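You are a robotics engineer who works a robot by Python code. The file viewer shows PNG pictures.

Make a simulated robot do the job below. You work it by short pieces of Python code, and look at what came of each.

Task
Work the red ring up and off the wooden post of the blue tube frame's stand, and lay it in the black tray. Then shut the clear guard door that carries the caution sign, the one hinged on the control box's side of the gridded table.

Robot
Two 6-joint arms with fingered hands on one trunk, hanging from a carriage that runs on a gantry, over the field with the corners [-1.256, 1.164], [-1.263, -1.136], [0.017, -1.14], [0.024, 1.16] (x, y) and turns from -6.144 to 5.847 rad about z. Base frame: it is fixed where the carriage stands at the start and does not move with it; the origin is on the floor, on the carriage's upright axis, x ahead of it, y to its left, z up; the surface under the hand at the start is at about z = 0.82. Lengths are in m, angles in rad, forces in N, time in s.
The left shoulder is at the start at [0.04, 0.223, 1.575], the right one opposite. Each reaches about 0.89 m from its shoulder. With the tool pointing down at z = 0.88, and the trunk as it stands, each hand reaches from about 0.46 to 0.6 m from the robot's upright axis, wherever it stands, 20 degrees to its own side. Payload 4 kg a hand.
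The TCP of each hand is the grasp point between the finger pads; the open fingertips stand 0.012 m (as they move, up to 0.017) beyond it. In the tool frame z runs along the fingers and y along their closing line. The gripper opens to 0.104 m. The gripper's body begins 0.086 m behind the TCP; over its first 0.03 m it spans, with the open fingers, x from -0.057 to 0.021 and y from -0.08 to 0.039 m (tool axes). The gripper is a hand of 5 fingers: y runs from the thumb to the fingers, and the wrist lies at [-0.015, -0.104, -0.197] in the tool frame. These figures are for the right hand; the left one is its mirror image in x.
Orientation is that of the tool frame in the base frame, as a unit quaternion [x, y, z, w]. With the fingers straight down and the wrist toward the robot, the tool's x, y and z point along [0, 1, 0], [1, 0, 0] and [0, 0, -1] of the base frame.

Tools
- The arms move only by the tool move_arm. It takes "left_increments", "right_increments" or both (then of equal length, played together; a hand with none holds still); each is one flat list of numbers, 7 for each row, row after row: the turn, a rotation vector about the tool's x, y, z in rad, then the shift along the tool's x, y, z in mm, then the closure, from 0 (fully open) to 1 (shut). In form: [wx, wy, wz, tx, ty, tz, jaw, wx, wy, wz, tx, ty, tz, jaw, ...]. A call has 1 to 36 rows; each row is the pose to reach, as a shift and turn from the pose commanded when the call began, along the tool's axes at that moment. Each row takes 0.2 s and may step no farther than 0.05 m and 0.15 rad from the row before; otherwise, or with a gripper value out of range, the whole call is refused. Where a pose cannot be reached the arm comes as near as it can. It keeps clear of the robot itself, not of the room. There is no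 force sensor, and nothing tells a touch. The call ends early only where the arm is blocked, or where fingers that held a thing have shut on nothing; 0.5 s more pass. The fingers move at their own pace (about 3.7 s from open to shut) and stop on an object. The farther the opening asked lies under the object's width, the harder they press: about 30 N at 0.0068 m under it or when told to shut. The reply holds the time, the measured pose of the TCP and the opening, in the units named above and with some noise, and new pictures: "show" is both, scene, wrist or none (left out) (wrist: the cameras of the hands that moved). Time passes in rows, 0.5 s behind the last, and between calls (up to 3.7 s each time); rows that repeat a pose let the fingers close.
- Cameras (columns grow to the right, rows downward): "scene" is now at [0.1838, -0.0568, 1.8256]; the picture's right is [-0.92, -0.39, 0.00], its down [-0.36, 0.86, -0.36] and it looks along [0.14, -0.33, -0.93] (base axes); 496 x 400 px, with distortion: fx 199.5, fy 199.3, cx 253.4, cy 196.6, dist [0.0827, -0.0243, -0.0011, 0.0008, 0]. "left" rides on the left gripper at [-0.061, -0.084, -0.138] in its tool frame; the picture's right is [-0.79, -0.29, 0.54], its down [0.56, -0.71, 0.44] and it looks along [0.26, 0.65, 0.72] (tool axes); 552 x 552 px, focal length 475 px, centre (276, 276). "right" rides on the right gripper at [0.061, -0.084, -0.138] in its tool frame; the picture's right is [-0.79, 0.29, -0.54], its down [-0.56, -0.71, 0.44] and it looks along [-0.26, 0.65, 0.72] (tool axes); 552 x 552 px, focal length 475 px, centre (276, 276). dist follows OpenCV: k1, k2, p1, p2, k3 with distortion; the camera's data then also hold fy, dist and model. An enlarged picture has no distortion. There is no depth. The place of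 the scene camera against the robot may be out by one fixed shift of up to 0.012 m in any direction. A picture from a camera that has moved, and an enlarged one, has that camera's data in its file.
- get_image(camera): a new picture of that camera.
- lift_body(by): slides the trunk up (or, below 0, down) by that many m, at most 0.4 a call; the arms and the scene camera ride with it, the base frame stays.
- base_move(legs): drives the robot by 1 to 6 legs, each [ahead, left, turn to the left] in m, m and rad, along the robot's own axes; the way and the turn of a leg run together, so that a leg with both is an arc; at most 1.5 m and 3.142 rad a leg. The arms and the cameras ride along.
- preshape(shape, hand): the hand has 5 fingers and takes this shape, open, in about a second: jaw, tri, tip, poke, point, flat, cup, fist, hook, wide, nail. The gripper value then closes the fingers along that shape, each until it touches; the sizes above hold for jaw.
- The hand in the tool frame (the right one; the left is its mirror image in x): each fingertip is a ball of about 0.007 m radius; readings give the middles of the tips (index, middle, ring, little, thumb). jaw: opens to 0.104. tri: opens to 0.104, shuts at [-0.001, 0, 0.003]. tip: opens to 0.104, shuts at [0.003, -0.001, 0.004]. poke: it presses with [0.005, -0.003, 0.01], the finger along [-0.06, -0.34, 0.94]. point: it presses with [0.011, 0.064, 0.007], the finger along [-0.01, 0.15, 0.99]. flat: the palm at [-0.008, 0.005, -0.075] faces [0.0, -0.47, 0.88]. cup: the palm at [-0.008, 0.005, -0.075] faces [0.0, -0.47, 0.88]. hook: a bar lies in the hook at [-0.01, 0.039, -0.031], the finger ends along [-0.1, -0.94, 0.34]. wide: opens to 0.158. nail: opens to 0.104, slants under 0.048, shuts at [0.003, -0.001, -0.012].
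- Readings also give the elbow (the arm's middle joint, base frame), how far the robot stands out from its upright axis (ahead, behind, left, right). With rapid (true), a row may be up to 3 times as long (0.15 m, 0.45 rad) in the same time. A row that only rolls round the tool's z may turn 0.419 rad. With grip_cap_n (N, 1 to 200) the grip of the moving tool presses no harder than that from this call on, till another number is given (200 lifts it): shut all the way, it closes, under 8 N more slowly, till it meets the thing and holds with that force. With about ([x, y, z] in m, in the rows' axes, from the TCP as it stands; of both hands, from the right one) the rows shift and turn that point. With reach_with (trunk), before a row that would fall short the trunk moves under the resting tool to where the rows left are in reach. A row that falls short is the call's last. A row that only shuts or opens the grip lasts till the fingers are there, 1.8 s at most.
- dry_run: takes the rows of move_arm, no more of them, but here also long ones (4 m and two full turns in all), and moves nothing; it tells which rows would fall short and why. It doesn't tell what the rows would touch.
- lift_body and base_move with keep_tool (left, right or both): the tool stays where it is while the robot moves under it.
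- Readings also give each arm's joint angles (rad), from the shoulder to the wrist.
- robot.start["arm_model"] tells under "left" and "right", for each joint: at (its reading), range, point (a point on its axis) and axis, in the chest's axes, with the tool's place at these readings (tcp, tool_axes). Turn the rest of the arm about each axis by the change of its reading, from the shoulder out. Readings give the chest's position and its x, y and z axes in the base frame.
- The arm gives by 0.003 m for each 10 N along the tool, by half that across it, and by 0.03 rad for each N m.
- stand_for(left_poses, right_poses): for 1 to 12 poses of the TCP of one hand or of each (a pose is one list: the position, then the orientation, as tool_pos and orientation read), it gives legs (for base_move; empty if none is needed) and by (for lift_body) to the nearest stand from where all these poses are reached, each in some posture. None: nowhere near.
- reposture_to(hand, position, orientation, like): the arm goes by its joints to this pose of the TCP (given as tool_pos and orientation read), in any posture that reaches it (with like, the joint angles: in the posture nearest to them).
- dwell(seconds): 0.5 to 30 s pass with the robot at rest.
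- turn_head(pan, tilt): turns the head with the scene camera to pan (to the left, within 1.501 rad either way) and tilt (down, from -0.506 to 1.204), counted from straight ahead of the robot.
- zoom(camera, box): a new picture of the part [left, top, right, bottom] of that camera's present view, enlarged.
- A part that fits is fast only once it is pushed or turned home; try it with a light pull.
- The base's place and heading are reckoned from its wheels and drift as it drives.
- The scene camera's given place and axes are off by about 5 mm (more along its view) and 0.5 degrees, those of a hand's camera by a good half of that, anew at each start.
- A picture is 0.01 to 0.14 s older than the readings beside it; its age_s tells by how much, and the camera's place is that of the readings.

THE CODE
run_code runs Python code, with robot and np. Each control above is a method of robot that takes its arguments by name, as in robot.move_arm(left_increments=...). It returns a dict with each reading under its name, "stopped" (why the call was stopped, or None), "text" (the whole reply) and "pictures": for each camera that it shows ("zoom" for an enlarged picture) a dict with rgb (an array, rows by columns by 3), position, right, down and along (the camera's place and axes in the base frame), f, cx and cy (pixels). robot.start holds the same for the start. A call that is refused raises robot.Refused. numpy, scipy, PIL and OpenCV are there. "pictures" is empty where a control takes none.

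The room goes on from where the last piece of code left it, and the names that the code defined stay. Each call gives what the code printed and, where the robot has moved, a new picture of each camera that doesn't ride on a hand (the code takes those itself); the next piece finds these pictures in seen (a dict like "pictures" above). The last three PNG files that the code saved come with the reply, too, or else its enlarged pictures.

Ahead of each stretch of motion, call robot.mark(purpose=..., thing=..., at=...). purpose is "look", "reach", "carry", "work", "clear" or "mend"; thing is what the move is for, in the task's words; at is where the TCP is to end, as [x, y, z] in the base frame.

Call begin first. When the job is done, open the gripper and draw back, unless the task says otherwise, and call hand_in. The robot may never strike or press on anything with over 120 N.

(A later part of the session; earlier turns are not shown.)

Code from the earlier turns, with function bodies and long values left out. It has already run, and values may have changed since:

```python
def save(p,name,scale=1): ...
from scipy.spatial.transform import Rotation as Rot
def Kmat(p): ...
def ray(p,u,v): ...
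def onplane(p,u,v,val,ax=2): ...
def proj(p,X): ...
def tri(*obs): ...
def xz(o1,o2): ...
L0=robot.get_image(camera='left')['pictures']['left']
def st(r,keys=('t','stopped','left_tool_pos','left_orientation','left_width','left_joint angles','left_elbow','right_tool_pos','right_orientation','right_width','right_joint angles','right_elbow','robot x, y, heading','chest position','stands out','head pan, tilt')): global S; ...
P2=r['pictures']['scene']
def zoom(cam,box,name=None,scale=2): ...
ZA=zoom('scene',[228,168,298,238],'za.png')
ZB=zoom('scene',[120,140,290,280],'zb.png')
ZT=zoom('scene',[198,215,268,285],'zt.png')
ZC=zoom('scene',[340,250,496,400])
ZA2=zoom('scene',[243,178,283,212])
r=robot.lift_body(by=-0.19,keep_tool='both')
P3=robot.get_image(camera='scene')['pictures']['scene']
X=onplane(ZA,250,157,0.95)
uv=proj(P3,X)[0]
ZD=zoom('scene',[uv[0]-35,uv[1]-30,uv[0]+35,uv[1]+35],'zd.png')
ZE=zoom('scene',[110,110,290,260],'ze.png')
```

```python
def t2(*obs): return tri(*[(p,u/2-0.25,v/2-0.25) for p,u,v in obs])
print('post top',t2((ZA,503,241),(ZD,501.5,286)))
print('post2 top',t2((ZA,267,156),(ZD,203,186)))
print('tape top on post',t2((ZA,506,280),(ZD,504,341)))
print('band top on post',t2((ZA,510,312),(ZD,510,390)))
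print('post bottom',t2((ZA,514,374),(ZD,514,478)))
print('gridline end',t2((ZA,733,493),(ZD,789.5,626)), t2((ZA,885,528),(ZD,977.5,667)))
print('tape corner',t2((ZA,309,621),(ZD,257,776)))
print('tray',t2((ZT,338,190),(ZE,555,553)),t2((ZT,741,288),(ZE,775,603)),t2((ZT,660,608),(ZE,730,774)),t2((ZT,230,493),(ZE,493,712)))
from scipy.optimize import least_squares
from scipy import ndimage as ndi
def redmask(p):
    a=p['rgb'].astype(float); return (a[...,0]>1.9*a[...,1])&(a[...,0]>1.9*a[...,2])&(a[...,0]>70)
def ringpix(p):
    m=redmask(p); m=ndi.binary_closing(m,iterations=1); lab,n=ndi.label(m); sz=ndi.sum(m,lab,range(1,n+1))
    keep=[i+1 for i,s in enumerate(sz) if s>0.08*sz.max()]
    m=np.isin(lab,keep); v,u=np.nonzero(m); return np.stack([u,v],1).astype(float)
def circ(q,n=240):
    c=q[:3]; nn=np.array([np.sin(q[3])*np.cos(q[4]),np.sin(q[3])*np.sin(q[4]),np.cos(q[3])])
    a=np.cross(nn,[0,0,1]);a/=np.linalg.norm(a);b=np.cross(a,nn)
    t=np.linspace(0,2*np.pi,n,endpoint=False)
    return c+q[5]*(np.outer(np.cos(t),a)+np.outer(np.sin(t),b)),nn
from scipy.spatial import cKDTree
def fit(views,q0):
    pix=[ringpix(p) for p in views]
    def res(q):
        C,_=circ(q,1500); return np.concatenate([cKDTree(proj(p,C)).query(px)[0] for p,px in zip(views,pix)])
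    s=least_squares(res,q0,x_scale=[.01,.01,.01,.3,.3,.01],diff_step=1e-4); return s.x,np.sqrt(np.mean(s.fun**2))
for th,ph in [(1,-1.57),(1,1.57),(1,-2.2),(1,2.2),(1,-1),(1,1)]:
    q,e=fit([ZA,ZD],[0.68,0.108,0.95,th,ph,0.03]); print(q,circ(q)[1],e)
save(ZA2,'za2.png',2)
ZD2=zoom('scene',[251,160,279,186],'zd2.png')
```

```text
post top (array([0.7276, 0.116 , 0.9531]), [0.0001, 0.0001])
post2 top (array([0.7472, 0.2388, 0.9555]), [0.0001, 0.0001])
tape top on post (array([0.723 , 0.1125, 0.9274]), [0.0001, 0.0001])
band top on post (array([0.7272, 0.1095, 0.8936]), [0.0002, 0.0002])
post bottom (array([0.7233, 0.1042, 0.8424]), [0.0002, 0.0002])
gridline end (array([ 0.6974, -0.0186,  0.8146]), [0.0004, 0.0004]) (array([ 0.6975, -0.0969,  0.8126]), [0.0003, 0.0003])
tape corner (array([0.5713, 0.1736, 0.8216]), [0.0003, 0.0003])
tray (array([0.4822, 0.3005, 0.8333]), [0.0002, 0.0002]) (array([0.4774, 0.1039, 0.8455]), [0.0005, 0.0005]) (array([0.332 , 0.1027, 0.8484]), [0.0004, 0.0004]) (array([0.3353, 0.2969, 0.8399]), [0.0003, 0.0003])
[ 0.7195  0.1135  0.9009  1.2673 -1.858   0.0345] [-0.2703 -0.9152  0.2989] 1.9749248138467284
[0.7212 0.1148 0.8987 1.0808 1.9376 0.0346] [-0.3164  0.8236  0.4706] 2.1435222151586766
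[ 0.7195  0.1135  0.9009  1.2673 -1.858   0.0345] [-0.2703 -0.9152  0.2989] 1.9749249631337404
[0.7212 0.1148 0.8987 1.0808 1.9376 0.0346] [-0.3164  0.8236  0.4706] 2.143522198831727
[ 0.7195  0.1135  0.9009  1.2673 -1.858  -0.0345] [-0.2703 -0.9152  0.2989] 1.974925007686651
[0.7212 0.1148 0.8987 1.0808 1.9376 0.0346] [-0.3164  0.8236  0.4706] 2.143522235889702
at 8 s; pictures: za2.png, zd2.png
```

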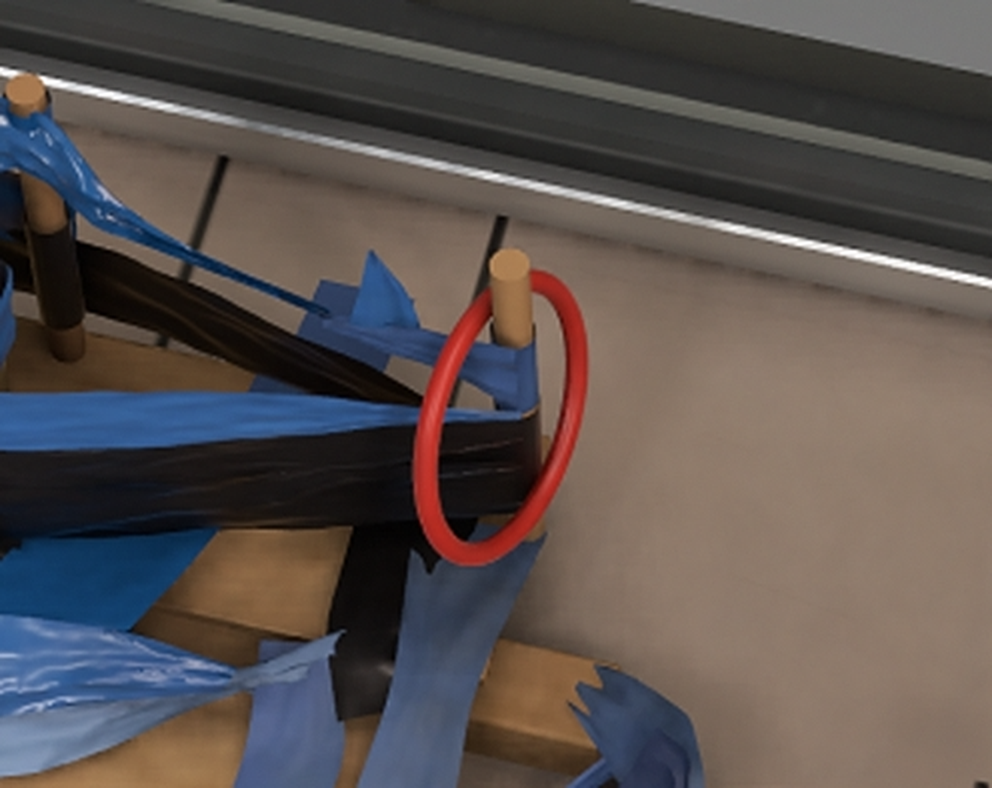

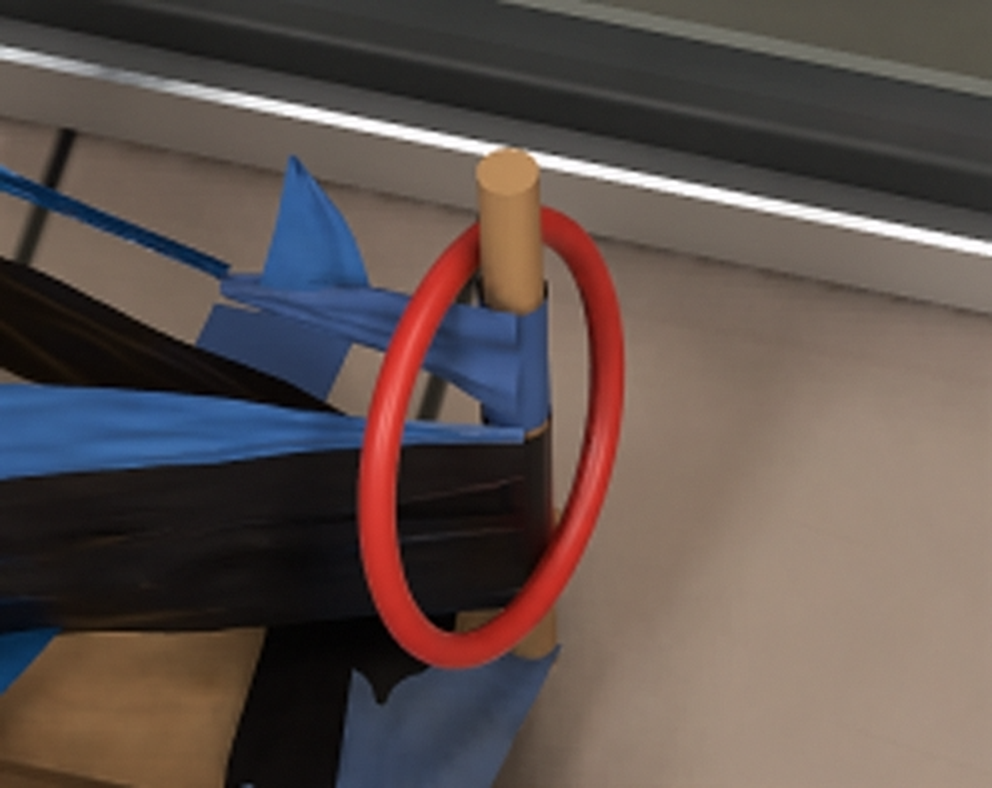

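```python
AM=robot.start['arm_model']
def fk(hand,q,full=False):
    m=AM[hand]; R=np.eye(3); t=np.zeros(3); pts=[]
    for i in range(7):
        pts.append(R@np.array(m['point'][i])+t)
        ax=np.array(m['axis'][i]); 
        if not ax.any(): continue
        Ri=Rot.from_rotvec(ax/np.linalg.norm(ax)*(q[i]-m['at'][i])).as_matrix(); pt=np.array(m['point'][i])
        t=R@(pt-Ri@pt)+t; R=R@Ri
    pos=R@np.array(m['tcp'])+t; RR=R@np.array(m['tool_axes']).T
    return (pos,RR,np.array(pts)) if full else (pos,RR)
IDX=[0,1,3,4,5,6]
def Rz(a): return Rot.from_rotvec([0,0,a]).as_matrix()
def ik(hand,pos,R,chest,q0,head=0):
    Rc=Rz(head); pl=Rc.T@(np.array(pos)-chest); Rl=Rc.T@R
    rg=np.array(AM[hand]['range'])[IDX]
    def f(x):
        q=np.zeros(7);q[IDX]=x; p_,R_=fk(hand,q)
        return np.concatenate([p_-pl,0.2*Rot.from_matrix(R_@Rl.T).as_rotvec()])
    s=least_squares(f,np.clip(np.array(q0)[IDX],rg[:,0]+1e-3,rg[:,1]-1e-3),bounds=(rg[:,0],rg[:,1]))
    q=np.zeros(7);q[IDX]=s.x; pts=fk(hand,q,True)[2]@Rc.T+chest
    return q,np.linalg.norm(s.fun),pts
print(fk('right',S['right_joint angles'])[0]+S['chest position'],S['right_tool_pos'])
qr,_=fit([ZA,ZD],[0.72,0.113,0.9,1.27,-1.86,0.0345]); C0=qr[:3]; N0=circ(qr)[1]
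def grasp_R(n,down):
    h=-np.array([n[0],n[1],0]);h/=np.linalg.norm(h)
    z=h*np.cos(down)+np.array([0,0,-np.sin(down)]); y=np.cross(h,[0,0,1]); return np.stack([np.cross(y,z),y,z],1)
Rdown=np.array([[0,1,0],[1,0,0],[0,0,-1.]]).T
for chest in [(-0.12,0.15,1.15),(-0.05,0.15,1.235),(-0.05,0.1,1.235),(0,0,1.235),(0,0.1,1.235),(0,0.15,1.25)]:
    chest=np.array(chest); print('chest',chest)
    for dn in [0.35,0.55]:
        Rg=grasp_R(N0,dn); q,e,pts=ik('right',C0,Rg,chest,[0.8,0,0,1,0,0,0]); print(' grasp',dn,q,round(e,4),pts[3],pts[6])
    for yaw in [0,0.4,0.8]:
        q,e,pts=ik('right',[0.41,0.19,0.845],Rz(yaw)@Rdown,chest,[0.5,0,0,1.5,0,-1,0]); print(' tray',yaw,q,round(e,4),pts[3],pts[6])
    q,e,pts=ik('left',S['left_tool_pos'],Rdown,chest,S['left_joint angles']); print(' left',q,round(e,4),pts[3])
print('tube pts',t2((ZB,546,318),(ZE,517,292)),t2((ZB,512,283),(ZE,470,240)),t2((ZB,520,183),(ZE,497,170)))
print('tube left end',t2((P2,265,346),(P3,200,272)))
```

```text
[ 0.31   -0.326   1.1765] [0.31, -0.3274, 1.1769]
chest [-0.12  0.15  1.15]
 grasp 0.35 [ 1.2007 -0.1019  0.      0.3285  1.0459 -0.5386  0.1866] 0.0071 [ 0.2501 -0.0381  1.0543] [ 0.6007 -0.0075  0.9414]
 grasp 0.55 [ 1.254  -0.1464  0.      0.286   0.6986 -0.5587  0.3738] 0.0051 [ 0.2529 -0.0229  1.0727] [0.6057 0.0018 0.9688]
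 tray 0 [ 0.5595 -0.4014  0.      1.6006  0.0269 -1.6976  0.0591] 0.1266 [0.1138 0.0614 0.8976] [0.4223 0.0355 0.9785]
 tray 0.4 [ 0.5349 -0.4014  0.      1.6466  0.1776 -1.7053 -0.2752] 0.0987 [0.1075 0.0614 0.8929] [0.4164 0.0417 0.9754]
 tray 0.8 [ 0.5594 -0.4014  0.      1.6228  0.3001 -1.7713 -0.5693] 0.0712 [0.1137 0.0614 0.8975] [0.4208 0.0541 0.9777]
 left [ 1.6738  0.0054  0.      0.7268  0.0028 -1.7549 -0.0041] 0.0 [0.2592 0.3749 1.2155]
chest [-0.05   0.15   1.235]
 grasp 0.35 [ 0.7686 -0.1225  0.      0.8804  0.8711 -0.6351  0.3413] 0.0 [ 0.2492 -0.031   1.0105] [ 0.6087 -0.0094  0.9394]
 grasp 0.55 [ 0.7853 -0.174   0.      0.9148  0.5253 -0.7182  0.4977] 0.0 [ 0.251  -0.0135  1.0167] [0.6117 0.0008 0.9683]
 tray 0 [ 0.2087 -0.4014  0.      1.7971  0.1089 -1.5259 -0.0874] 0.1376 [0.0852 0.0614 0.9313] [0.4105 0.0173 0.9594]
 tray 0.4 [ 0.205  -0.4014  0.      1.8149  0.247  -1.5612 -0.4261] 0.1092 [0.0841 0.0614 0.931 ] [0.4092 0.0262 0.9598]
 tray 0.8 [ 0.2492 -0.4014  0.      1.7795  0.3468 -1.6636 -0.716 ] 0.0825 [0.0974 0.0614 0.9355] [0.4187 0.0392 0.965 ]
 left [ 1.2546  0.0031  0.      1.4195 -0.0073 -2.0071 -0.0064] 0.0081 [0.3265 0.3741 1.1567]
chest [-0.05   0.1    1.235]
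 grasp 0.35 [ 0.7953 -0.208   0.      0.8111  0.7976 -0.5619  0.3563] 0.0 [ 0.2516 -0.052   1.0209] [ 0.6087 -0.0094  0.9394]
 grasp 0.55 [ 0.8141 -0.2594  0.      0.8316  0.4296 -0.642   0.5416] 0.0 [ 0.2526 -0.0348  1.0286] [0.6117 0.0008 0.9683]
 tray 0 [ 0.2611 -0.4014  0.      1.6774  0.2042 -1.4964 -0.0711] 0.1663 [0.101  0.0114 0.9368] [ 0.4316 -0.0102  0.945 ]
 tray 0.4 [ 0.2548 -0.4014  0.      1.6927  0.3423 -1.5218 -0.4172] 0.1376 [0.0991 0.0114 0.9361] [ 0.4295 -0.0007  0.9445]
 tray 0.8 [ 0.3007 -0.4014  0.      1.6491  0.4414 -1.6143 -0.7064] 0.1106 [0.1127 0.0114 0.9414] [0.4388 0.0131 0.9495]
 left [ 1.264   0.1246  0.      1.4003  0.1088 -2.0071 -0.0256] 0.005 [0.3246 0.3658 1.1607]
chest [0.    0.    1.235]
 grasp 0.35 [ 0.6648 -0.4014  0.      0.9396  0.5457 -0.5201  0.463 ] 0.007 [ 0.2592 -0.0886  1.0043] [ 0.6143 -0.0154  0.9357]
 grasp 0.55 [ 0.7385 -0.4014  0.      0.8802  0.357  -0.6269  0.5385] 0.0221 [ 0.2756 -0.0886  1.0211] [ 0.6296 -0.0194  0.959 ]
 tray 0 [ 0.2047 -0.4014  0.      1.5843  0.4809 -1.4131 -0.1607] 0.2368 [ 0.134  -0.0886  0.931 ] [ 0.468  -0.0763  0.8913]
 tray 0.4 [ 0.2119 -0.4014  0.      1.5714  0.6087 -1.4392 -0.5075] 0.2078 [ 0.1362 -0.0886  0.9317] [ 0.4684 -0.0639  0.8909]
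 tray 0.8 [ 0.2798 -0.4014  0.      1.4958  0.6909 -1.5317 -0.7761] 0.1811 [ 0.1565 -0.0886  0.9389] [ 0.4824 -0.0478  0.8973]
 left [ 1.1497  0.4538  0.      1.5815  0.4752 -2.0071  0.0177] 0.02 [0.3346 0.3739 1.1362]
chest [0.    0.1   1.235]
 grasp 0.35 [ 0.5724 -0.2563  0.      1.175   0.6142 -0.6846  0.4977] 0.0 [ 0.2457 -0.0358  0.9715] [ 0.6087 -0.0094  0.9394]
 grasp 0.55 [ 0.604  -0.3084  0.      1.183   0.3191 -0.7898  0.5914] 0.0 [ 0.2511 -0.0186  0.9823] [0.6117 0.0008 0.9683]
 tray 0 [ 0.0816 -0.4014  0.      1.8884  0.2907 -1.5233 -0.1385] 0.18 [0.096  0.0114 0.9217] [ 0.4236 -0.0299  0.9326]
 tray 0.4 [ 0.0878 -0.4014  0.      1.8872  0.4188 -1.5611 -0.4661] 0.1513 [0.0979 0.0114 0.9221] [ 0.4253 -0.0189  0.9332]
 tray 0.8 [ 0.1434 -0.4014  0.      1.8392  0.5086 -1.6676 -0.7353] 0.1251 [0.1152 0.0114 0.9258] [ 0.4382 -0.0049  0.9389]
 left [ 1.1118  0.1688  0.      1.6905  0.1672 -2.0071  0.0177] 0.0423 [0.3575 0.3808 1.1118]
chest [0.   0.15 1.25]
 grasp 0.35 [ 0.5583 -0.1494  0.      1.1856  0.7545 -0.7096  0.4423] 0.0 [ 0.2459 -0.0219  0.9774] [ 0.6087 -0.0094  0.9394]
 grasp 0.55 [ 0.5839 -0.2036  0.      1.2109  0.4503 -0.8137  0.5403] 0.0 [ 0.251  -0.0035  0.9855] [0.6117 0.0008 0.9683]
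 tray 0 [ 0.0216 -0.4014  0.      1.9612  0.1901 -1.4984 -0.1648] 0.1478 [0.0771 0.0614 0.9339] [0.4027 0.0025 0.949 ]
 tray 0.4 [ 0.0301 -0.4014  0.      1.9656  0.3174 -1.55   -0.4928] 0.1194 [0.0797 0.0614 0.9343] [0.4049 0.0127 0.9506]
 tray 0.8 [ 0.0852 -0.4014  0.      1.9265  0.4051 -1.6709 -0.7688] 0.0934 [0.0971 0.0614 0.9369] [0.4176 0.0256 0.9567]
 left [ 1.0853 -0.0384  0.      1.7027 -0.1112 -2.0071 -0.0465] 0.0403 [0.3582 0.3598 1.1163]
tube pts (array([0.5186, 0.285 , 1.1339]), [0.0009, 0.0009]) (array([0.5091, 0.2987, 1.1872]), [0.002, 0.002]) (array([0.6797, 0.3777, 1.0729]), [0.0009, 0.0009])
tube left end (array([0.511 , 0.6297, 1.1896]), [0.0026, 0.0026])
at 8 s; pictures: none, as the robot has not moved
```

```python
from scipy.interpolate import PchipInterpolator, CubicSpline
from scipy.spatial.transform import RotationSpline, Slerp
def cur(hand): return np.array(S[hand+'_tool_pos']),Rot.from_quat(S[hand+'_orientation']).as_matrix()
def path(hand,wps,n=None,step=0.035,rstep=0.11,start=None):
    """wps: list of (pos,R). smooth, eased path; returns list of poses"""
    p0,R0_=start if start is not None else cur(hand)
    P=np.array([p0]+[np.array(w[0],float) for w in wps]); RR=Rot.from_matrix([R0_]+[w[1] for w in wps])
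    d=[max(np.linalg.norm(P[i+1]-P[i])/step,(RR[i].inv()*RR[i+1]).magnitude()/rstep,1e-3) for i in range(len(P)-1)]
    s=np.concatenate([[0],np.cumsum(d)])
    if n is None: n=int(np.ceil(s[-1]))+2
    w=np.ones(n); 
    if n>=5: w[0]=w[-1]=0.35; w[1]=w[-2]=0.75
    u=np.clip(np.cumsum(w)/w.sum()*s[-1],0,s[-1])
    fp=PchipInterpolator(s,P); rv=(RR[0].inv()*RR).as_rotvec(); fr=PchipInterpolator(s,rv)
    return [(fp(x),(RR[0]*Rot.from_rotvec(fr(x))).as_matrix()) for x in u]
def rows(hand,poses,jaw,start=None):
    p0,R0_=start if start is not None else cur(hand); out=[]
    jaw=np.broadcast_to(jaw,(len(poses),)); pp,Rp=p0,R0_; mx=[0,0]
    for (p_,R_),j in zip(poses,jaw):
        out+=list(Rot.from_matrix(R0_.T@R_).as_rotvec())+list(1000*R0_.T@(p_-p0))+[j]
        mx=[max(mx[0],np.linalg.norm(p_-pp)),max(mx[1],Rot.from_matrix(Rp.T@R_).magnitude())]; pp,Rp=p_,R_
    print(hand,len(poses),'rows, max step',np.round(mx,3))
    return [float(x) for x in out]
def simpath(hand,poses,chest=None,head=None,q=None,every=1):
    chest=np.array(S['chest position'] if chest is None else chest); head=S['robot x, y, heading'][2] if head is None else head
    q=S[hand+'_joint angles'] if q is None else q
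    for i,(p_,R_) in enumerate(poses):
        q,e,pts=ik(hand,p_,R_,chest,q,head)
        if i%every==0 or i==len(poses)-1: print(i,np.round(p_,3),np.round(q[IDX],2),round(e,4),'elb',np.round(pts[3],2),'wr',np.round(pts[5],2))
    return q
def Ry(a): return Rot.from_rotvec([0,a,0]).as_matrix()
LP=path('left',[([0.585,0.42,1.29],Ry(-0.2)@Rdown),([0.44,0.36,1.30],Ry(-0.55)@Rdown),([0.33,0.29,1.21],Ry(-0.5)@Rdown),([0.26,0.25,1.10],Ry(-0.3)@Rdown)])
ql=simpath('left',LP,every=2)
CH=np.array([-0.10,0.13,1.235]);HD=0.35
Rg=grasp_R(N0,0.5)
rel=np.array(S['right_tool_pos'])-S['chest position']; ps=CH+Rz(HD)@rel; Rs=Rz(HD)@Rdown; print('right after',ps,'left after',CH+Rz(HD)@fk('left',ql)[0])
RP=path('right',[(C0-0.09*Rg[:,2],Rg),(C0,Rg),(C0+[0,0.005,0.11],Rg),([0.55,0.11,1.0],Rz(0.1)@Rot.from_rotvec([0.5,0,0]).as_matrix()@Rdown),([0.41,0.19,0.90],Rz(0.5)@Rdown),([0.41,0.19,0.84],Rz(0.5)@Rdown)],start=(ps,Rs))
simpath('right',RP,CH,HD,every=2)
```

```text
0 [0.594 0.424 1.241] [ 1.13  0.31  1.09  0.28 -1.56 -0.14] 0.0 elb [0.23 0.33 1.27] wr [0.48 0.44 1.43]
2 [0.583 0.419 1.291] [ 1.06  0.35  1.35  0.34 -1.56 -0.07] 0.0 elb [0.22 0.34 1.25] wr [0.44 0.43 1.46]
4 [0.529 0.398 1.297] [ 0.78  0.45  1.82  0.43 -1.51  0.11] 0.0 elb [0.16 0.37 1.19] wr [0.35 0.41 1.44]
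6 [0.453 0.366 1.3  ] [ 0.51  0.58  2.22  0.44 -1.46  0.34] 0.0 elb [0.09 0.41 1.15] wr [0.26 0.38 1.41]
8 [0.4   0.336 1.284] [ 0.37  0.58  2.43  0.38 -1.52  0.43] 0.0 elb [0.05 0.41 1.13] wr [0.21 0.35 1.4 ]
10 [0.353 0.305 1.237] [ 0.28  0.28  2.51  0.16 -1.64  0.23] 0.0169 elb [0.04 0.32 1.08] wr [0.18 0.31 1.36]
12 [0.312 0.28  1.188] [ 0.22 -0.11  2.51 -0.15 -1.68 -0.1 ] 0.0374 elb [0.02 0.19 1.06] wr [0.17 0.27 1.32]
14 [0.277 0.259 1.133] [ 0.05 -0.31  2.51 -0.28 -1.59 -0.26] 0.0398 elb [-0.03  0.12  1.06] wr [0.15 0.25 1.28]
16 [0.26 0.25 1.1 ] [-0.06 -0.36  2.51 -0.28 -1.53 -0.29] 0.0338 elb [-0.07  0.1   1.06] wr [0.14 0.24 1.26]
right after [ 0.4155 -0.0306  1.0268] left after [0.1944 0.4981 0.9376]
0 [ 0.429 -0.03   1.027] [ 0.25  0.67  2.45  0.66 -1.86  0.59] 0.0 elb [ 0.18 -0.23  0.98] wr [ 0.33 -0.09  1.22]
2 [ 0.49  -0.028  1.023] [ 0.2   0.85  2.27  0.79 -1.44  0.84] 0.0 elb [ 0.17 -0.28  1.02] wr [ 0.39 -0.12  1.2 ]
4 [ 0.552 -0.021  1.013] [ 0.23  0.77  2.06  0.8  -1.21  0.92] 0.0 elb [ 0.18 -0.26  1.  ] wr [ 0.43 -0.14  1.16]
6 [ 0.604 -0.01   0.998] [ 0.3   0.65  1.86  0.78 -1.05  0.96] 0.0 elb [ 0.19 -0.22  0.98] wr [ 0.47 -0.15  1.11]
8 [0.647 0.005 0.979] [ 0.38  0.53  1.67  0.76 -0.93  0.95] 0.0 elb [ 0.2  -0.18  0.97] wr [ 0.5  -0.14  1.07]
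10 [0.68  0.024 0.958] [ 0.46  0.44  1.49  0.75 -0.83  0.91] 0.0 elb [ 0.22 -0.15  0.97] wr [ 0.53 -0.12  1.04]
12 [0.706 0.056 0.932] [ 0.55  0.33  1.31  0.72 -0.76  0.81] 0.0 elb [ 0.24 -0.1   0.97] wr [ 0.55 -0.09  1.01]
14 [0.719 0.114 0.901] [ 0.64  0.2   1.12  0.64 -0.66  0.74] 0.0 elb [ 0.25 -0.05  0.98] wr [ 0.57 -0.03  0.98]
16 [0.719 0.118 0.981] [ 0.67  0.2   1.29  0.53 -0.84  0.9 ] 0.0 elb [ 0.26 -0.05  0.99] wr [ 0.57 -0.03  1.06]
18 [0.713 0.118 1.011] [ 0.69  0.21  1.36  0.5  -0.94  0.93] 0.0 elb [ 0.26 -0.05  1.  ] wr [ 0.56 -0.03  1.1 ]
20 [0.664 0.115 1.008] [ 0.63  0.22  1.55  0.49 -1.17  0.85] 0.0 elb [ 0.25 -0.06  0.98] wr [ 0.53 -0.03  1.12]
22 [0.594 0.111 1.004] [ 0.57  0.19  1.78  0.43 -1.48  0.71] 0.0 elb [ 0.23 -0.06  0.97] wr [ 0.49 -0.02  1.15]
24 [0.535 0.112 0.997] [ 0.52  0.1   1.94  0.31 -1.7   0.51] 0.0 elb [ 0.21 -0.03  0.95] wr [ 0.44 -0.    1.17]
26 [0.474 0.142 0.973] [ 0.45 -0.19  2.03 -0.03 -1.8   0.12] 0.0 elb [0.16 0.06 0.94] wr [0.39 0.05 1.16]
28 [0.423 0.179 0.932] [ 0.35 -0.4   2.02 -0.23 -1.73 -0.2 ] 0.0166 elb [0.1  0.11 0.95] wr [0.36 0.09 1.13]
30 [0.41  0.19  0.881] [ 0.25 -0.4   1.97 -0.2  -1.6  -0.26] 0.026 elb [0.07 0.1  0.94] wr [0.35 0.1  1.07]
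32 [0.41 0.19 0.84] [ 0.18 -0.4   1.9  -0.2  -1.46 -0.26] 0.0208 elb [0.05 0.09 0.93] wr [0.35 0.1  1.03]
at 8 s; pictures: none, as the robot has not moved
```

```python
for uv in [(0,290),(100,378),(0,372),(130,470),(0,400),(120,478)]:
    print(uv,onplane(P3,uv[0]/2,uv[1]/2,0.27,0),onplane(P3,uv[0]/2,uv[1]/2,0.226,0))
print('far left',onplane(L0,263,390,0.82),onplane(L0,262,545,0.82))
print('back edge',onplane(ZD,250,160,0.82),onplane(ZD,480,198,0.82))
for uv in [(0,563),(118,527),(0,545)]: print('ldoor',onplane(P3,uv[0]/2,uv[1]/2,0.85))
ZF=zoom('scene',[0,130,170,300],'zf.png')
ZG=zoom('scene',[340,270,496,400],'zg.png')
save(ZC,'zc.png',2)
```

```text
(0, 290) [0.27   0.4952 1.3961] [0.226  0.3587 1.4688]
(100, 378) [0.27   0.5403 1.2516] [0.226  0.3909 1.3656]
(0, 372) [0.27   0.748  1.1916] [0.226  0.5391 1.3228]
(130, 470) [0.27   0.9781 0.7157] [0.226  0.7033 0.9832]
(0, 400) [0.27   0.9173 1.0545] [0.226  0.6599 1.225 ]
(120, 478) [0.27   1.147  0.5593] [0.226  0.8238 0.8717]
far left [0.835  0.6412 0.82  ] [0.6554 0.7054 0.82  ]
back edge [0.8244 0.1306 0.82  ] [ 0.8309 -0.073   0.82  ]
ldoor [0.0461 0.9296 0.85  ]
ldoor [0.1468 0.7784 0.85  ]
ldoor [0.0712 0.9565 0.85  ]
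at 8 s; pictures: zf.png, zg.png, zc.png
```

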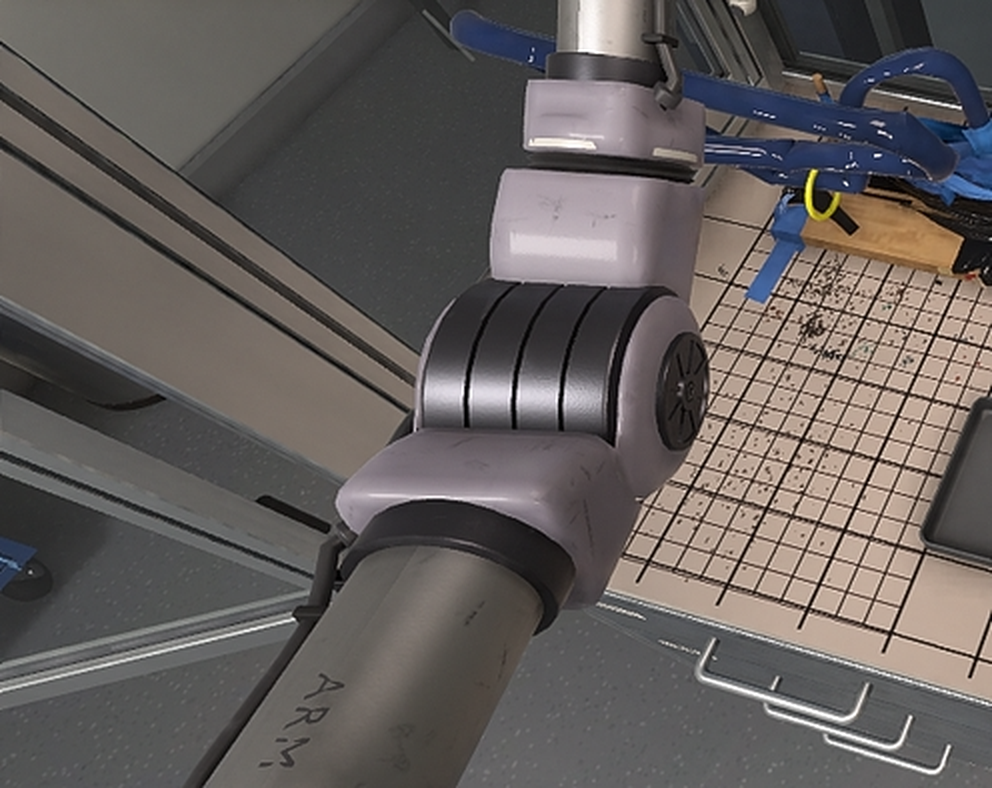

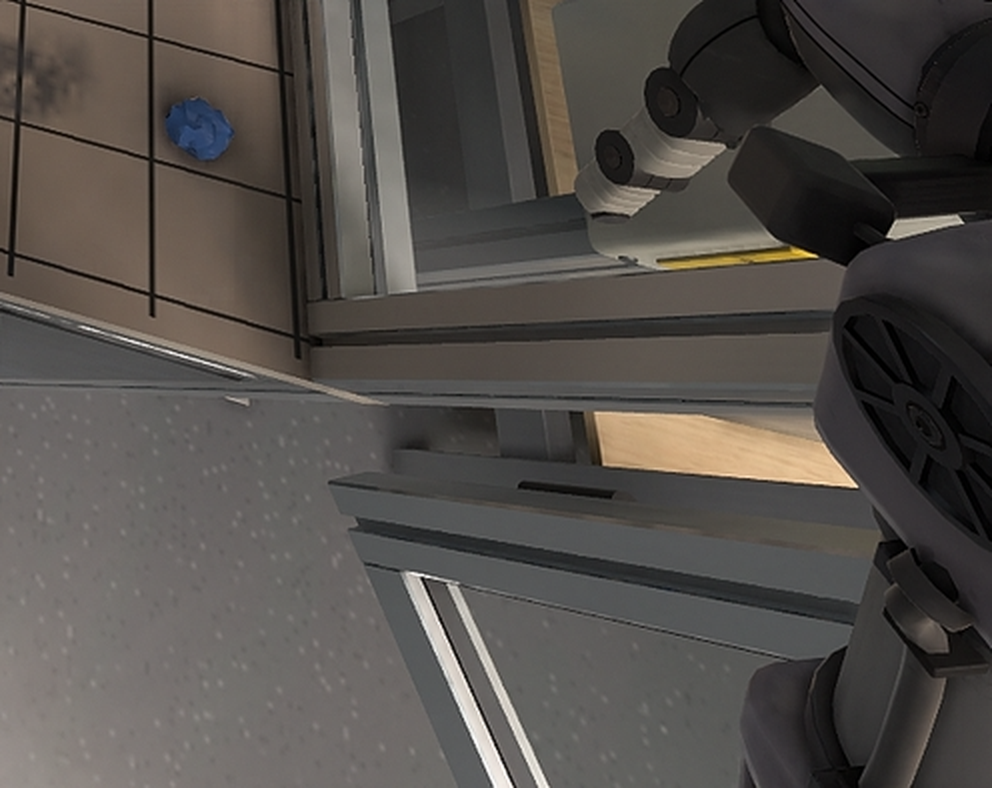

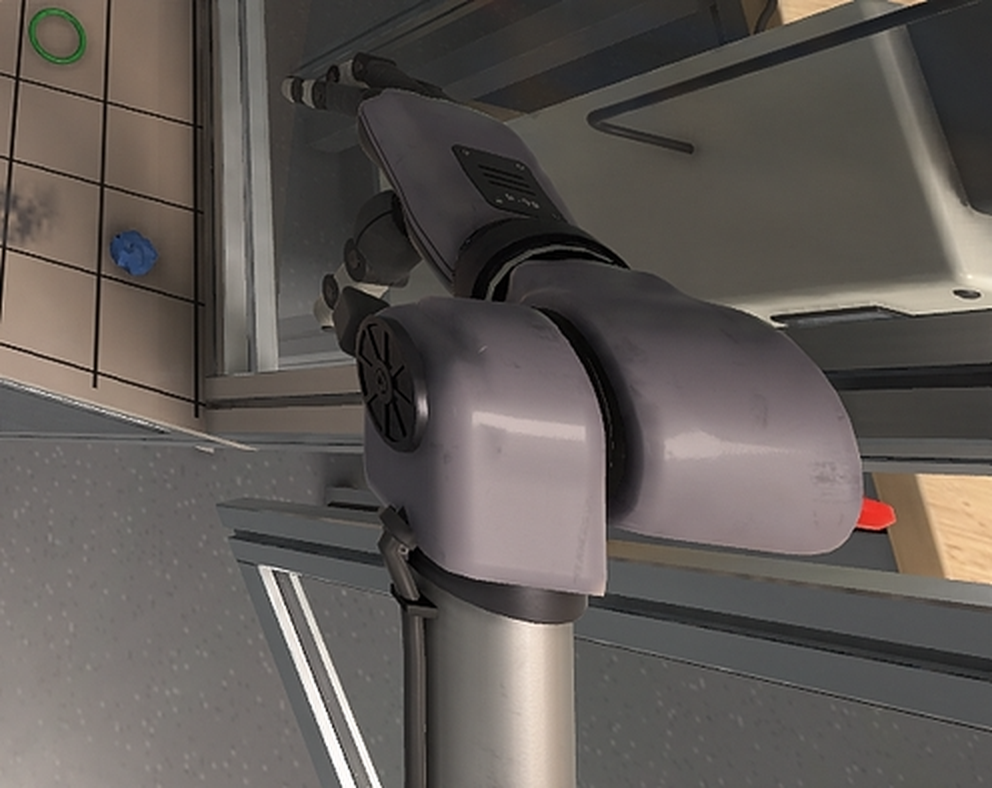

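```python
LP=path('left',[([0.585,0.42,1.285],Ry(-0.1)@Rdown),([0.43,0.33,1.285],Ry(-0.25)@Rdown),([0.355,0.265,1.20],Ry(-0.15)@Rdown),([0.30,0.225,1.125],Rdown)],step=0.035)
ql=simpath('left',LP,every=2)
lr=rows('left',LP,0)
d=robot.dry_run(left_increments=lr); print(d['text'])
if d['text'].startswith('every row'):
    robot.mark(purpose="clear", thing="blue tube frame", at=[0.30,0.225,1.125])
    r=robot.move_arm(left_increments=lr); st(r)
    L1=robot.get_image(camera='left')['pictures']['left']; save(L1,'left.png',1.5)
```

```text
0 [0.594 0.424 1.241] [ 1.15  0.3   1.06  0.27 -1.56 -0.15] 0.0 elb [0.23 0.32 1.28] wr [0.49 0.44 1.44]
2 [0.582 0.419 1.285] [ 1.13  0.32  1.24  0.3  -1.62 -0.1 ] 0.0 elb [0.23 0.33 1.27] wr [0.46 0.43 1.47]
4 [0.532 0.392 1.285] [ 0.93  0.35  1.64  0.35 -1.73  0.02] 0.0 elb [0.2  0.34 1.22] wr [0.39 0.41 1.46]
6 [0.462 0.351 1.285] [ 0.75  0.35  2.02  0.37 -1.87  0.16] 0.0 elb [0.16 0.34 1.17] wr [0.31 0.37 1.45]
8 [0.411 0.315 1.278] [ 0.68  0.26  2.24  0.28 -2.01  0.18] 0.0 elb [0.15 0.31 1.15] wr [0.26 0.33 1.44]
10 [0.374 0.281 1.228] [ 0.52  0.1   2.36  0.1  -2.01  0.08] 0.0074 elb [0.12 0.26 1.1 ] wr [0.23 0.3  1.39]
12 [0.338 0.252 1.178] [ 0.4  -0.15  2.4  -0.17 -2.01 -0.13] 0.0056 elb [0.08 0.17 1.08] wr [0.21 0.26 1.36]
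14 [0.306 0.229 1.134] [ 0.3  -0.29  2.4  -0.3  -2.01 -0.24] 0.0 elb [0.05 0.12 1.08] wr [0.2  0.24 1.33]
15 [0.3   0.225 1.125] [ 0.28 -0.32  2.4  -0.33 -1.99 -0.26] 0.0 elb [0.04 0.11 1.08] wr [0.2  0.24 1.32]
left 16 rows, max step [0.041 0.05 ]
left hand would fall short: row 10, 11, 12, 13, 14, 15, 16 (row 10: joint 5 at its end (1 is at the shoulder); short by 0.021 m and 0.017 rad; another posture of the arm reaches the last pose; with reach_with the robot looks for a place from which the rows are in reach)
left fingertips at the last pose, as now bent (base frame): [[0.358, 0.213, 1.121], [0.359, 0.234, 1.12], [0.359, 0.255, 1.124], [0.355, 0.279, 1.142], [0.241, 0.224, 1.122]]
at 8 s; pictures: scene
```

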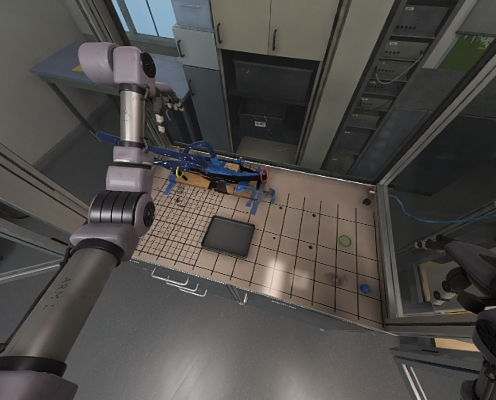

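```python
LP=path('left',[([0.585,0.42,1.285],Ry(-0.15)@Rdown),([0.43,0.335,1.28],Ry(-0.36)@Rdown),([0.365,0.285,1.19],Ry(-0.25)@Rdown),([0.305,0.26,1.10],Ry(-0.1)@Rdown)],step=0.035)
ql=simpath('left',LP,every=2)
lr=rows('left',LP,0)
d=robot.dry_run(left_increments=lr); print(d['text'])
if d['text'].startswith('every row'):
    robot.mark(purpose="clear", thing="blue tube frame", at=[0.305,0.26,1.10])
    r=robot.move_arm(left_increments=lr); st(r)
    L1=robot.get_image(camera='left')['pictures']['left']; save(L1,'left.png',1.5)
```

```text
0 [0.594 0.424 1.241] [ 1.14  0.3   1.08  0.27 -1.56 -0.14] 0.0 elb [0.23 0.33 1.27] wr [0.48 0.44 1.43]
2 [0.582 0.419 1.285] [ 1.08  0.34  1.31  0.32 -1.59 -0.08] 0.0 elb [0.22 0.34 1.26] wr [0.45 0.43 1.46]
4 [0.531 0.393 1.284] [ 0.86  0.38  1.72  0.38 -1.65  0.06] 0.0 elb [0.18 0.35 1.2 ] wr [0.38 0.41 1.45]
6 [0.46  0.353 1.282] [ 0.66  0.41  2.11  0.39 -1.73  0.21] 0.0 elb [0.14 0.36 1.15] wr [0.29 0.37 1.43]
8 [0.411 0.321 1.269] [ 0.56  0.34  2.31  0.31 -1.84  0.23] 0.0 elb [0.12 0.34 1.13] wr [0.25 0.34 1.42]
10 [0.378 0.293 1.211] [ 0.42  0.17  2.39  0.15 -1.87  0.13] 0.0 elb [0.09 0.28 1.09] wr [0.22 0.31 1.37]
12 [0.343 0.274 1.157] [ 0.27  0.03  2.44  0.02 -1.86  0.02] 0.0 elb [0.04 0.23 1.06] wr [0.2  0.29 1.33]
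14 [0.311 0.262 1.11 ] [ 0.14 -0.07  2.45 -0.06 -1.82 -0.05] 0.0 elb [-0.    0.2   1.05] wr [0.18 0.28 1.29]
15 [0.305 0.26  1.1  ] [ 0.11 -0.08  2.45 -0.07 -1.81 -0.06] 0.0 elb [-0.01  0.2   1.05] wr [0.18 0.28 1.29]
left 16 rows, max step [0.041 0.067]
every row is in reach
left fingertips at the last pose, as now bent (base frame): [[0.363, 0.248, 1.102], [0.364, 0.269, 1.101], [0.364, 0.29, 1.105], [0.358, 0.314, 1.123], [0.247, 0.259, 1.091]]
t : 11.9
stopped : None
left_tool_pos : [0.3042, 0.2586, 1.1001]
left_orientation : [0.706, 0.707, 0.035, 0.036]
left_width : 0.1037
left_joint angles : [0.112, -0.087, 0.0, 2.452, -0.075, -1.813, -0.068]
left_elbow : [-0.0098, 0.1947, 1.0455]
right_tool_pos : [0.31, -0.3267, 1.1761]
right_orientation : [0.708, 0.707, 0.0, 0.0]
right_width : 0.1037
right_joint angles : [0.281, 0.557, 0.0, 2.482, 0.571, -1.991, 0.475]
right_elbow : [0.0319, -0.4061, 1.1153]
robot x, y, heading : [-0.1227, 0.0039, -0.002]
chest position : [-0.1192, -0.0001, 1.3852]
stands out : [0.505, 0.094, 0.323, 0.48]
head pan, tilt : [0.248, 1.0]
at 12 s; pictures: scene, left.png
```

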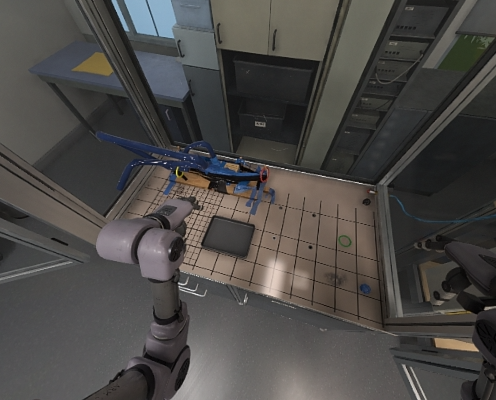

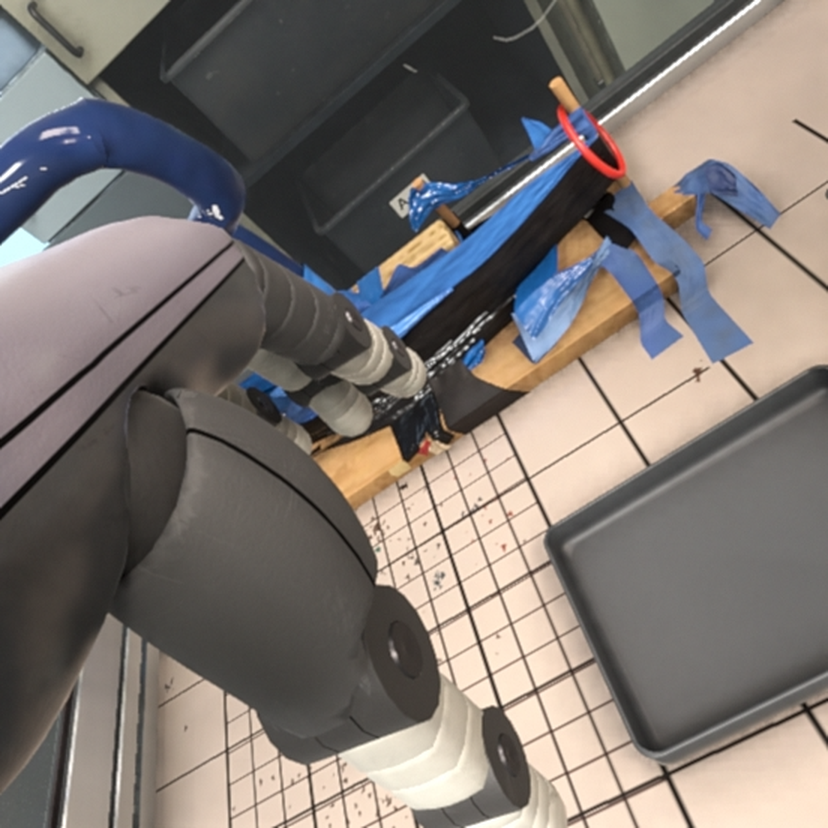

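```python
LZ1=zoom('left',[330,30,450,150],'lz.png',2)
P4=robot.get_image(camera='scene')['pictures']['scene']
ZH=zoom('scene',[70,115,230,265],'zh.png')
q3,e=fit([ZA,ZD,LZ1],qr); print(q3,circ(q3)[1],e)
print('tray corner',tri((L1,546/1.5,535/1.5),(ZT,169,95)),tri((L1,655/1.5,758/1.5),(ZT,115,246.5)))
print('tape corner',tri((L1,652/1.5,358/1.5),(ZD,128.5,388)))
print('left post foot',onplane(P4,112,222,.82),onplane(P4,100,232,.82))
CH=np.array([-0.11,0.16,1.235]);HD=0.40
rel=np.array(S['right_tool_pos'])-S['chest position']; ps=CH+Rz(HD)@rel; Rs=Rz(HD)@Rdown; print('right after',ps,'left after',CH+Rz(HD)@fk('left',S['left_joint angles'])[0])
RP=path('right',[(C0-0.09*Rg[:,2],Rg),(C0,Rg),(C0+[0,0.005,0.11],Rg),([0.55,0.11,1.0],Rz(0.1)@Rot.from_rotvec([0.5,0,0]).as_matrix()@Rdown),([0.41,0.18,0.90],Rz(0.6)@Rdown),([0.41,0.18,0.84],Rz(0.6)@Rdown)],start=(ps,Rs))
simpath('right',RP,CH,HD,every=2)
```

```text
[ 0.716   0.1115  0.8961  1.278  -1.8632  0.0361] [-0.276  -0.9168  0.2886] 6.584764852248721
tray corner (array([0.4942, 0.3068, 0.7986]), [0.0028, 0.0028]) (array([0.3587, 0.3254, 0.7194]), [0.0053, 0.0053])
tape corner (array([0.5803, 0.1742, 0.7995]), [0.0038, 0.0038])
left post foot [0.3502 0.7235 0.82  ] [0.2972 0.7423 0.82  ]
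right after [0.4125 0.0263 1.0259] left after [0.1786 0.5644 0.9507]
0 [0.425 0.026 1.026] [ 0.25  0.66  2.45  0.65 -1.86  0.59] 0.0 elb [ 0.18 -0.19  0.98] wr [ 0.33 -0.04  1.22]
2 [0.486 0.027 1.022] [ 0.17  0.88  2.28  0.79 -1.41  0.86] 0.0 elb [ 0.18 -0.25  1.02] wr [ 0.38 -0.07  1.2 ]
4 [0.547 0.027 1.013] [ 0.18  0.84  2.07  0.81 -1.16  0.97] 0.0 elb [ 0.18 -0.24  1.02] wr [ 0.43 -0.1   1.16]
6 [0.599 0.029 0.999] [ 0.24  0.74  1.88  0.8  -1.    1.01] 0.0 elb [ 0.19 -0.21  1.  ] wr [ 0.47 -0.11  1.12]
8 [0.642 0.031 0.981] [ 0.32  0.65  1.69  0.81 -0.87  1.01] 0.0 elb [ 0.2  -0.18  0.98] wr [ 0.5  -0.11  1.08]
10 [0.676 0.034 0.961] [ 0.4   0.57  1.51  0.84 -0.78  0.95] 0.0 elb [ 0.21 -0.15  0.98] wr [ 0.53 -0.11  1.05]
12 [0.702 0.044 0.938] [ 0.48  0.51  1.34  0.87 -0.73  0.83] 0.0 elb [ 0.23 -0.12  0.98] wr [ 0.55 -0.1   1.02]
14 [0.719 0.112 0.901] [ 0.59  0.33  1.15  0.76 -0.66  0.74] 0.0 elb [ 0.25 -0.05  0.98] wr [ 0.57 -0.03  0.98]
16 [0.719 0.117 0.966] [ 0.62  0.34  1.29  0.65 -0.79  0.89] 0.0 elb [ 0.25 -0.05  0.99] wr [ 0.57 -0.03  1.05]
18 [0.717 0.118 1.011] [ 0.65  0.35  1.38  0.61 -0.9   0.96] 0.0 elb [ 0.26 -0.05  1.  ] wr [ 0.57 -0.03  1.09]
20 [0.673 0.115 1.009] [ 0.59  0.38  1.55  0.6  -1.09  0.91] 0.0 elb [ 0.25 -0.07  0.99] wr [ 0.54 -0.03  1.12]
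22 [0.605 0.112 1.005] [ 0.52  0.39  1.78  0.58 -1.38  0.81] 0.0 elb [ 0.23 -0.08  0.97] wr [ 0.5  -0.02  1.15]
24 [0.545 0.11  0.999] [ 0.47  0.35  1.96  0.52 -1.61  0.67] 0.0 elb [ 0.22 -0.07  0.96] wr [ 0.45 -0.01  1.17]
26 [0.49  0.128 0.982] [ 0.42  0.17  2.09  0.33 -1.78  0.39] 0.0 elb [ 0.19 -0.02  0.94] wr [0.41 0.03 1.16]
28 [0.438 0.159 0.95 ] [ 0.35 -0.13  2.14  0.01 -1.83 -0.04] 0.0 elb [0.13 0.07 0.92] wr [0.36 0.08 1.14]
30 [0.411 0.179 0.908] [ 0.25 -0.31  2.11 -0.17 -1.72 -0.3 ] 0.0 elb [0.07 0.11 0.92] wr [0.33 0.11 1.11]
32 [0.41  0.18  0.854] [ 0.15 -0.28  2.04 -0.13 -1.55 -0.29] 0.0 elb [0.05 0.09 0.91] wr [0.33 0.11 1.05]
33 [0.41 0.18 0.84] [ 0.13 -0.28  2.01 -0.12 -1.51 -0.29] 0.0 elb [0.04 0.08 0.91] wr [0.33 0.11 1.04]
at 12 s; pictures: lz.png, zh.png
```

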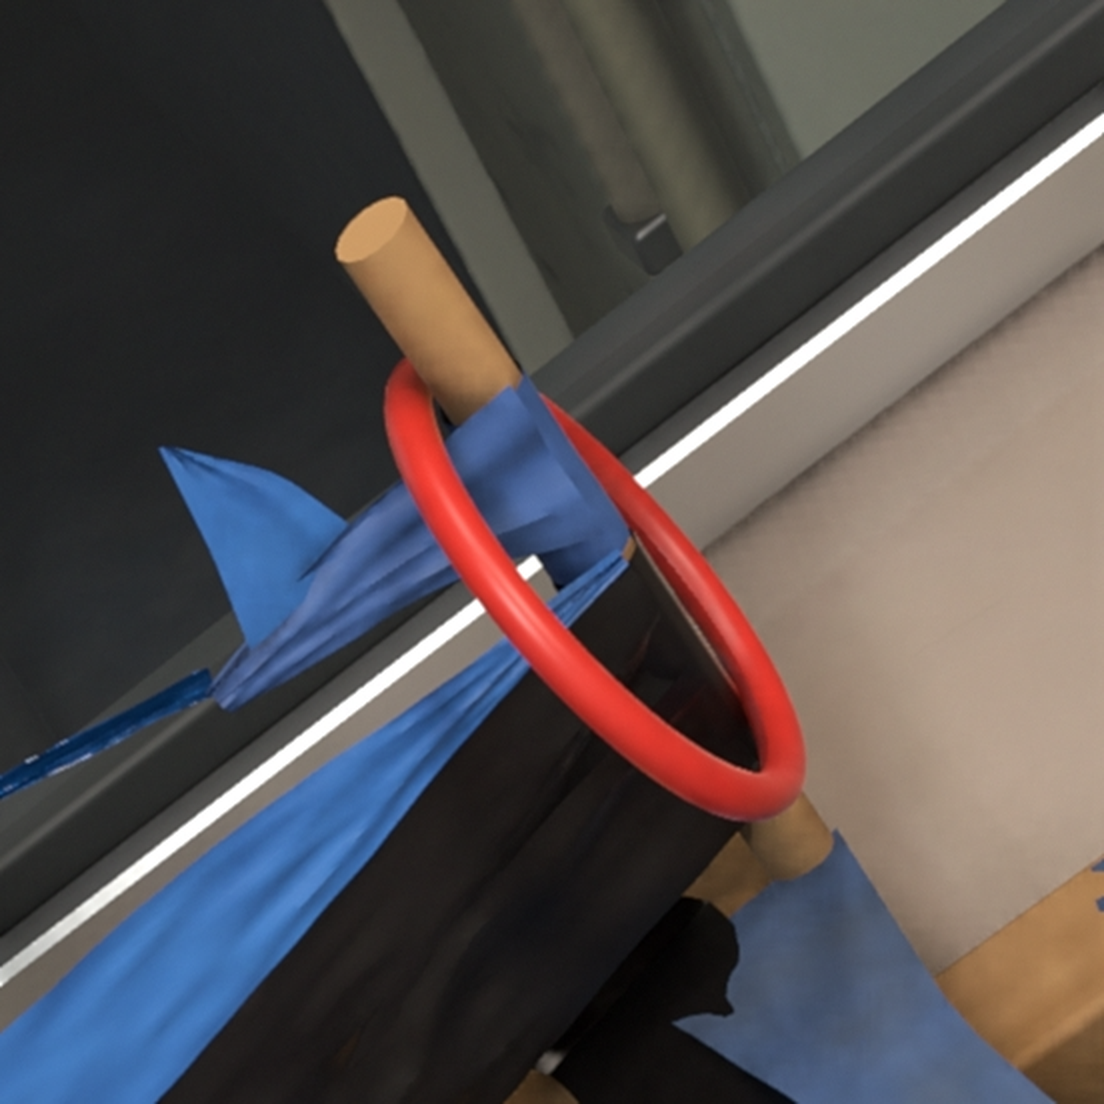

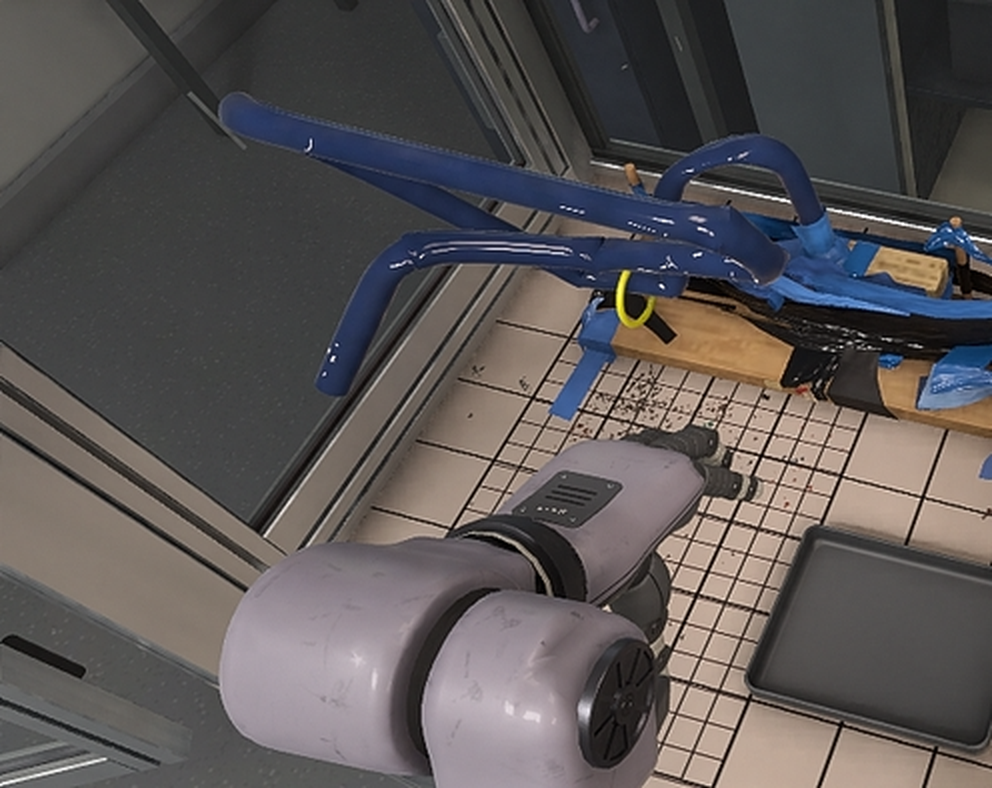

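```python
robot.mark(purpose="reach", thing="red ring", at=[0.41,0.026,1.046])
r=robot.base_move(legs=[[0.045,0.155,0.40]]); st(r)
P5=r['pictures']['scene']
uv=proj(P5,C0)[0]; ZI=zoom('scene',[uv[0]-35,uv[1]-30,uv[0]+35,uv[1]+35],'zi.png')
```

```text
t : 13.8
stopped : None
left_tool_pos : [0.1796, 0.5665, 1.1014]
left_orientation : [0.55, 0.834, 0.043, 0.028]
left_width : 0.1037
left_joint angles : [0.112, -0.086, 0.0, 2.452, -0.073, -1.815, -0.066]
left_elbow : [-0.0832, 0.3801, 1.0484]
right_tool_pos : [0.4154, 0.0282, 1.1757]
right_orientation : [0.552, 0.834, 0.0, 0.0]
right_width : 0.1037
right_joint angles : [0.281, 0.557, 0.0, 2.482, 0.572, -1.993, 0.475]
right_elbow : [0.1928, -0.1525, 1.1101]
robot x, y, heading : [-0.1083, 0.1563, 0.397]
chest position : [-0.1076, 0.1618, 1.3856]
stands out : [0.505, 0.094, 0.323, 0.479]
head pan, tilt : [0.248, 1.0]
at 14 s; pictures: scene, zi.png
```

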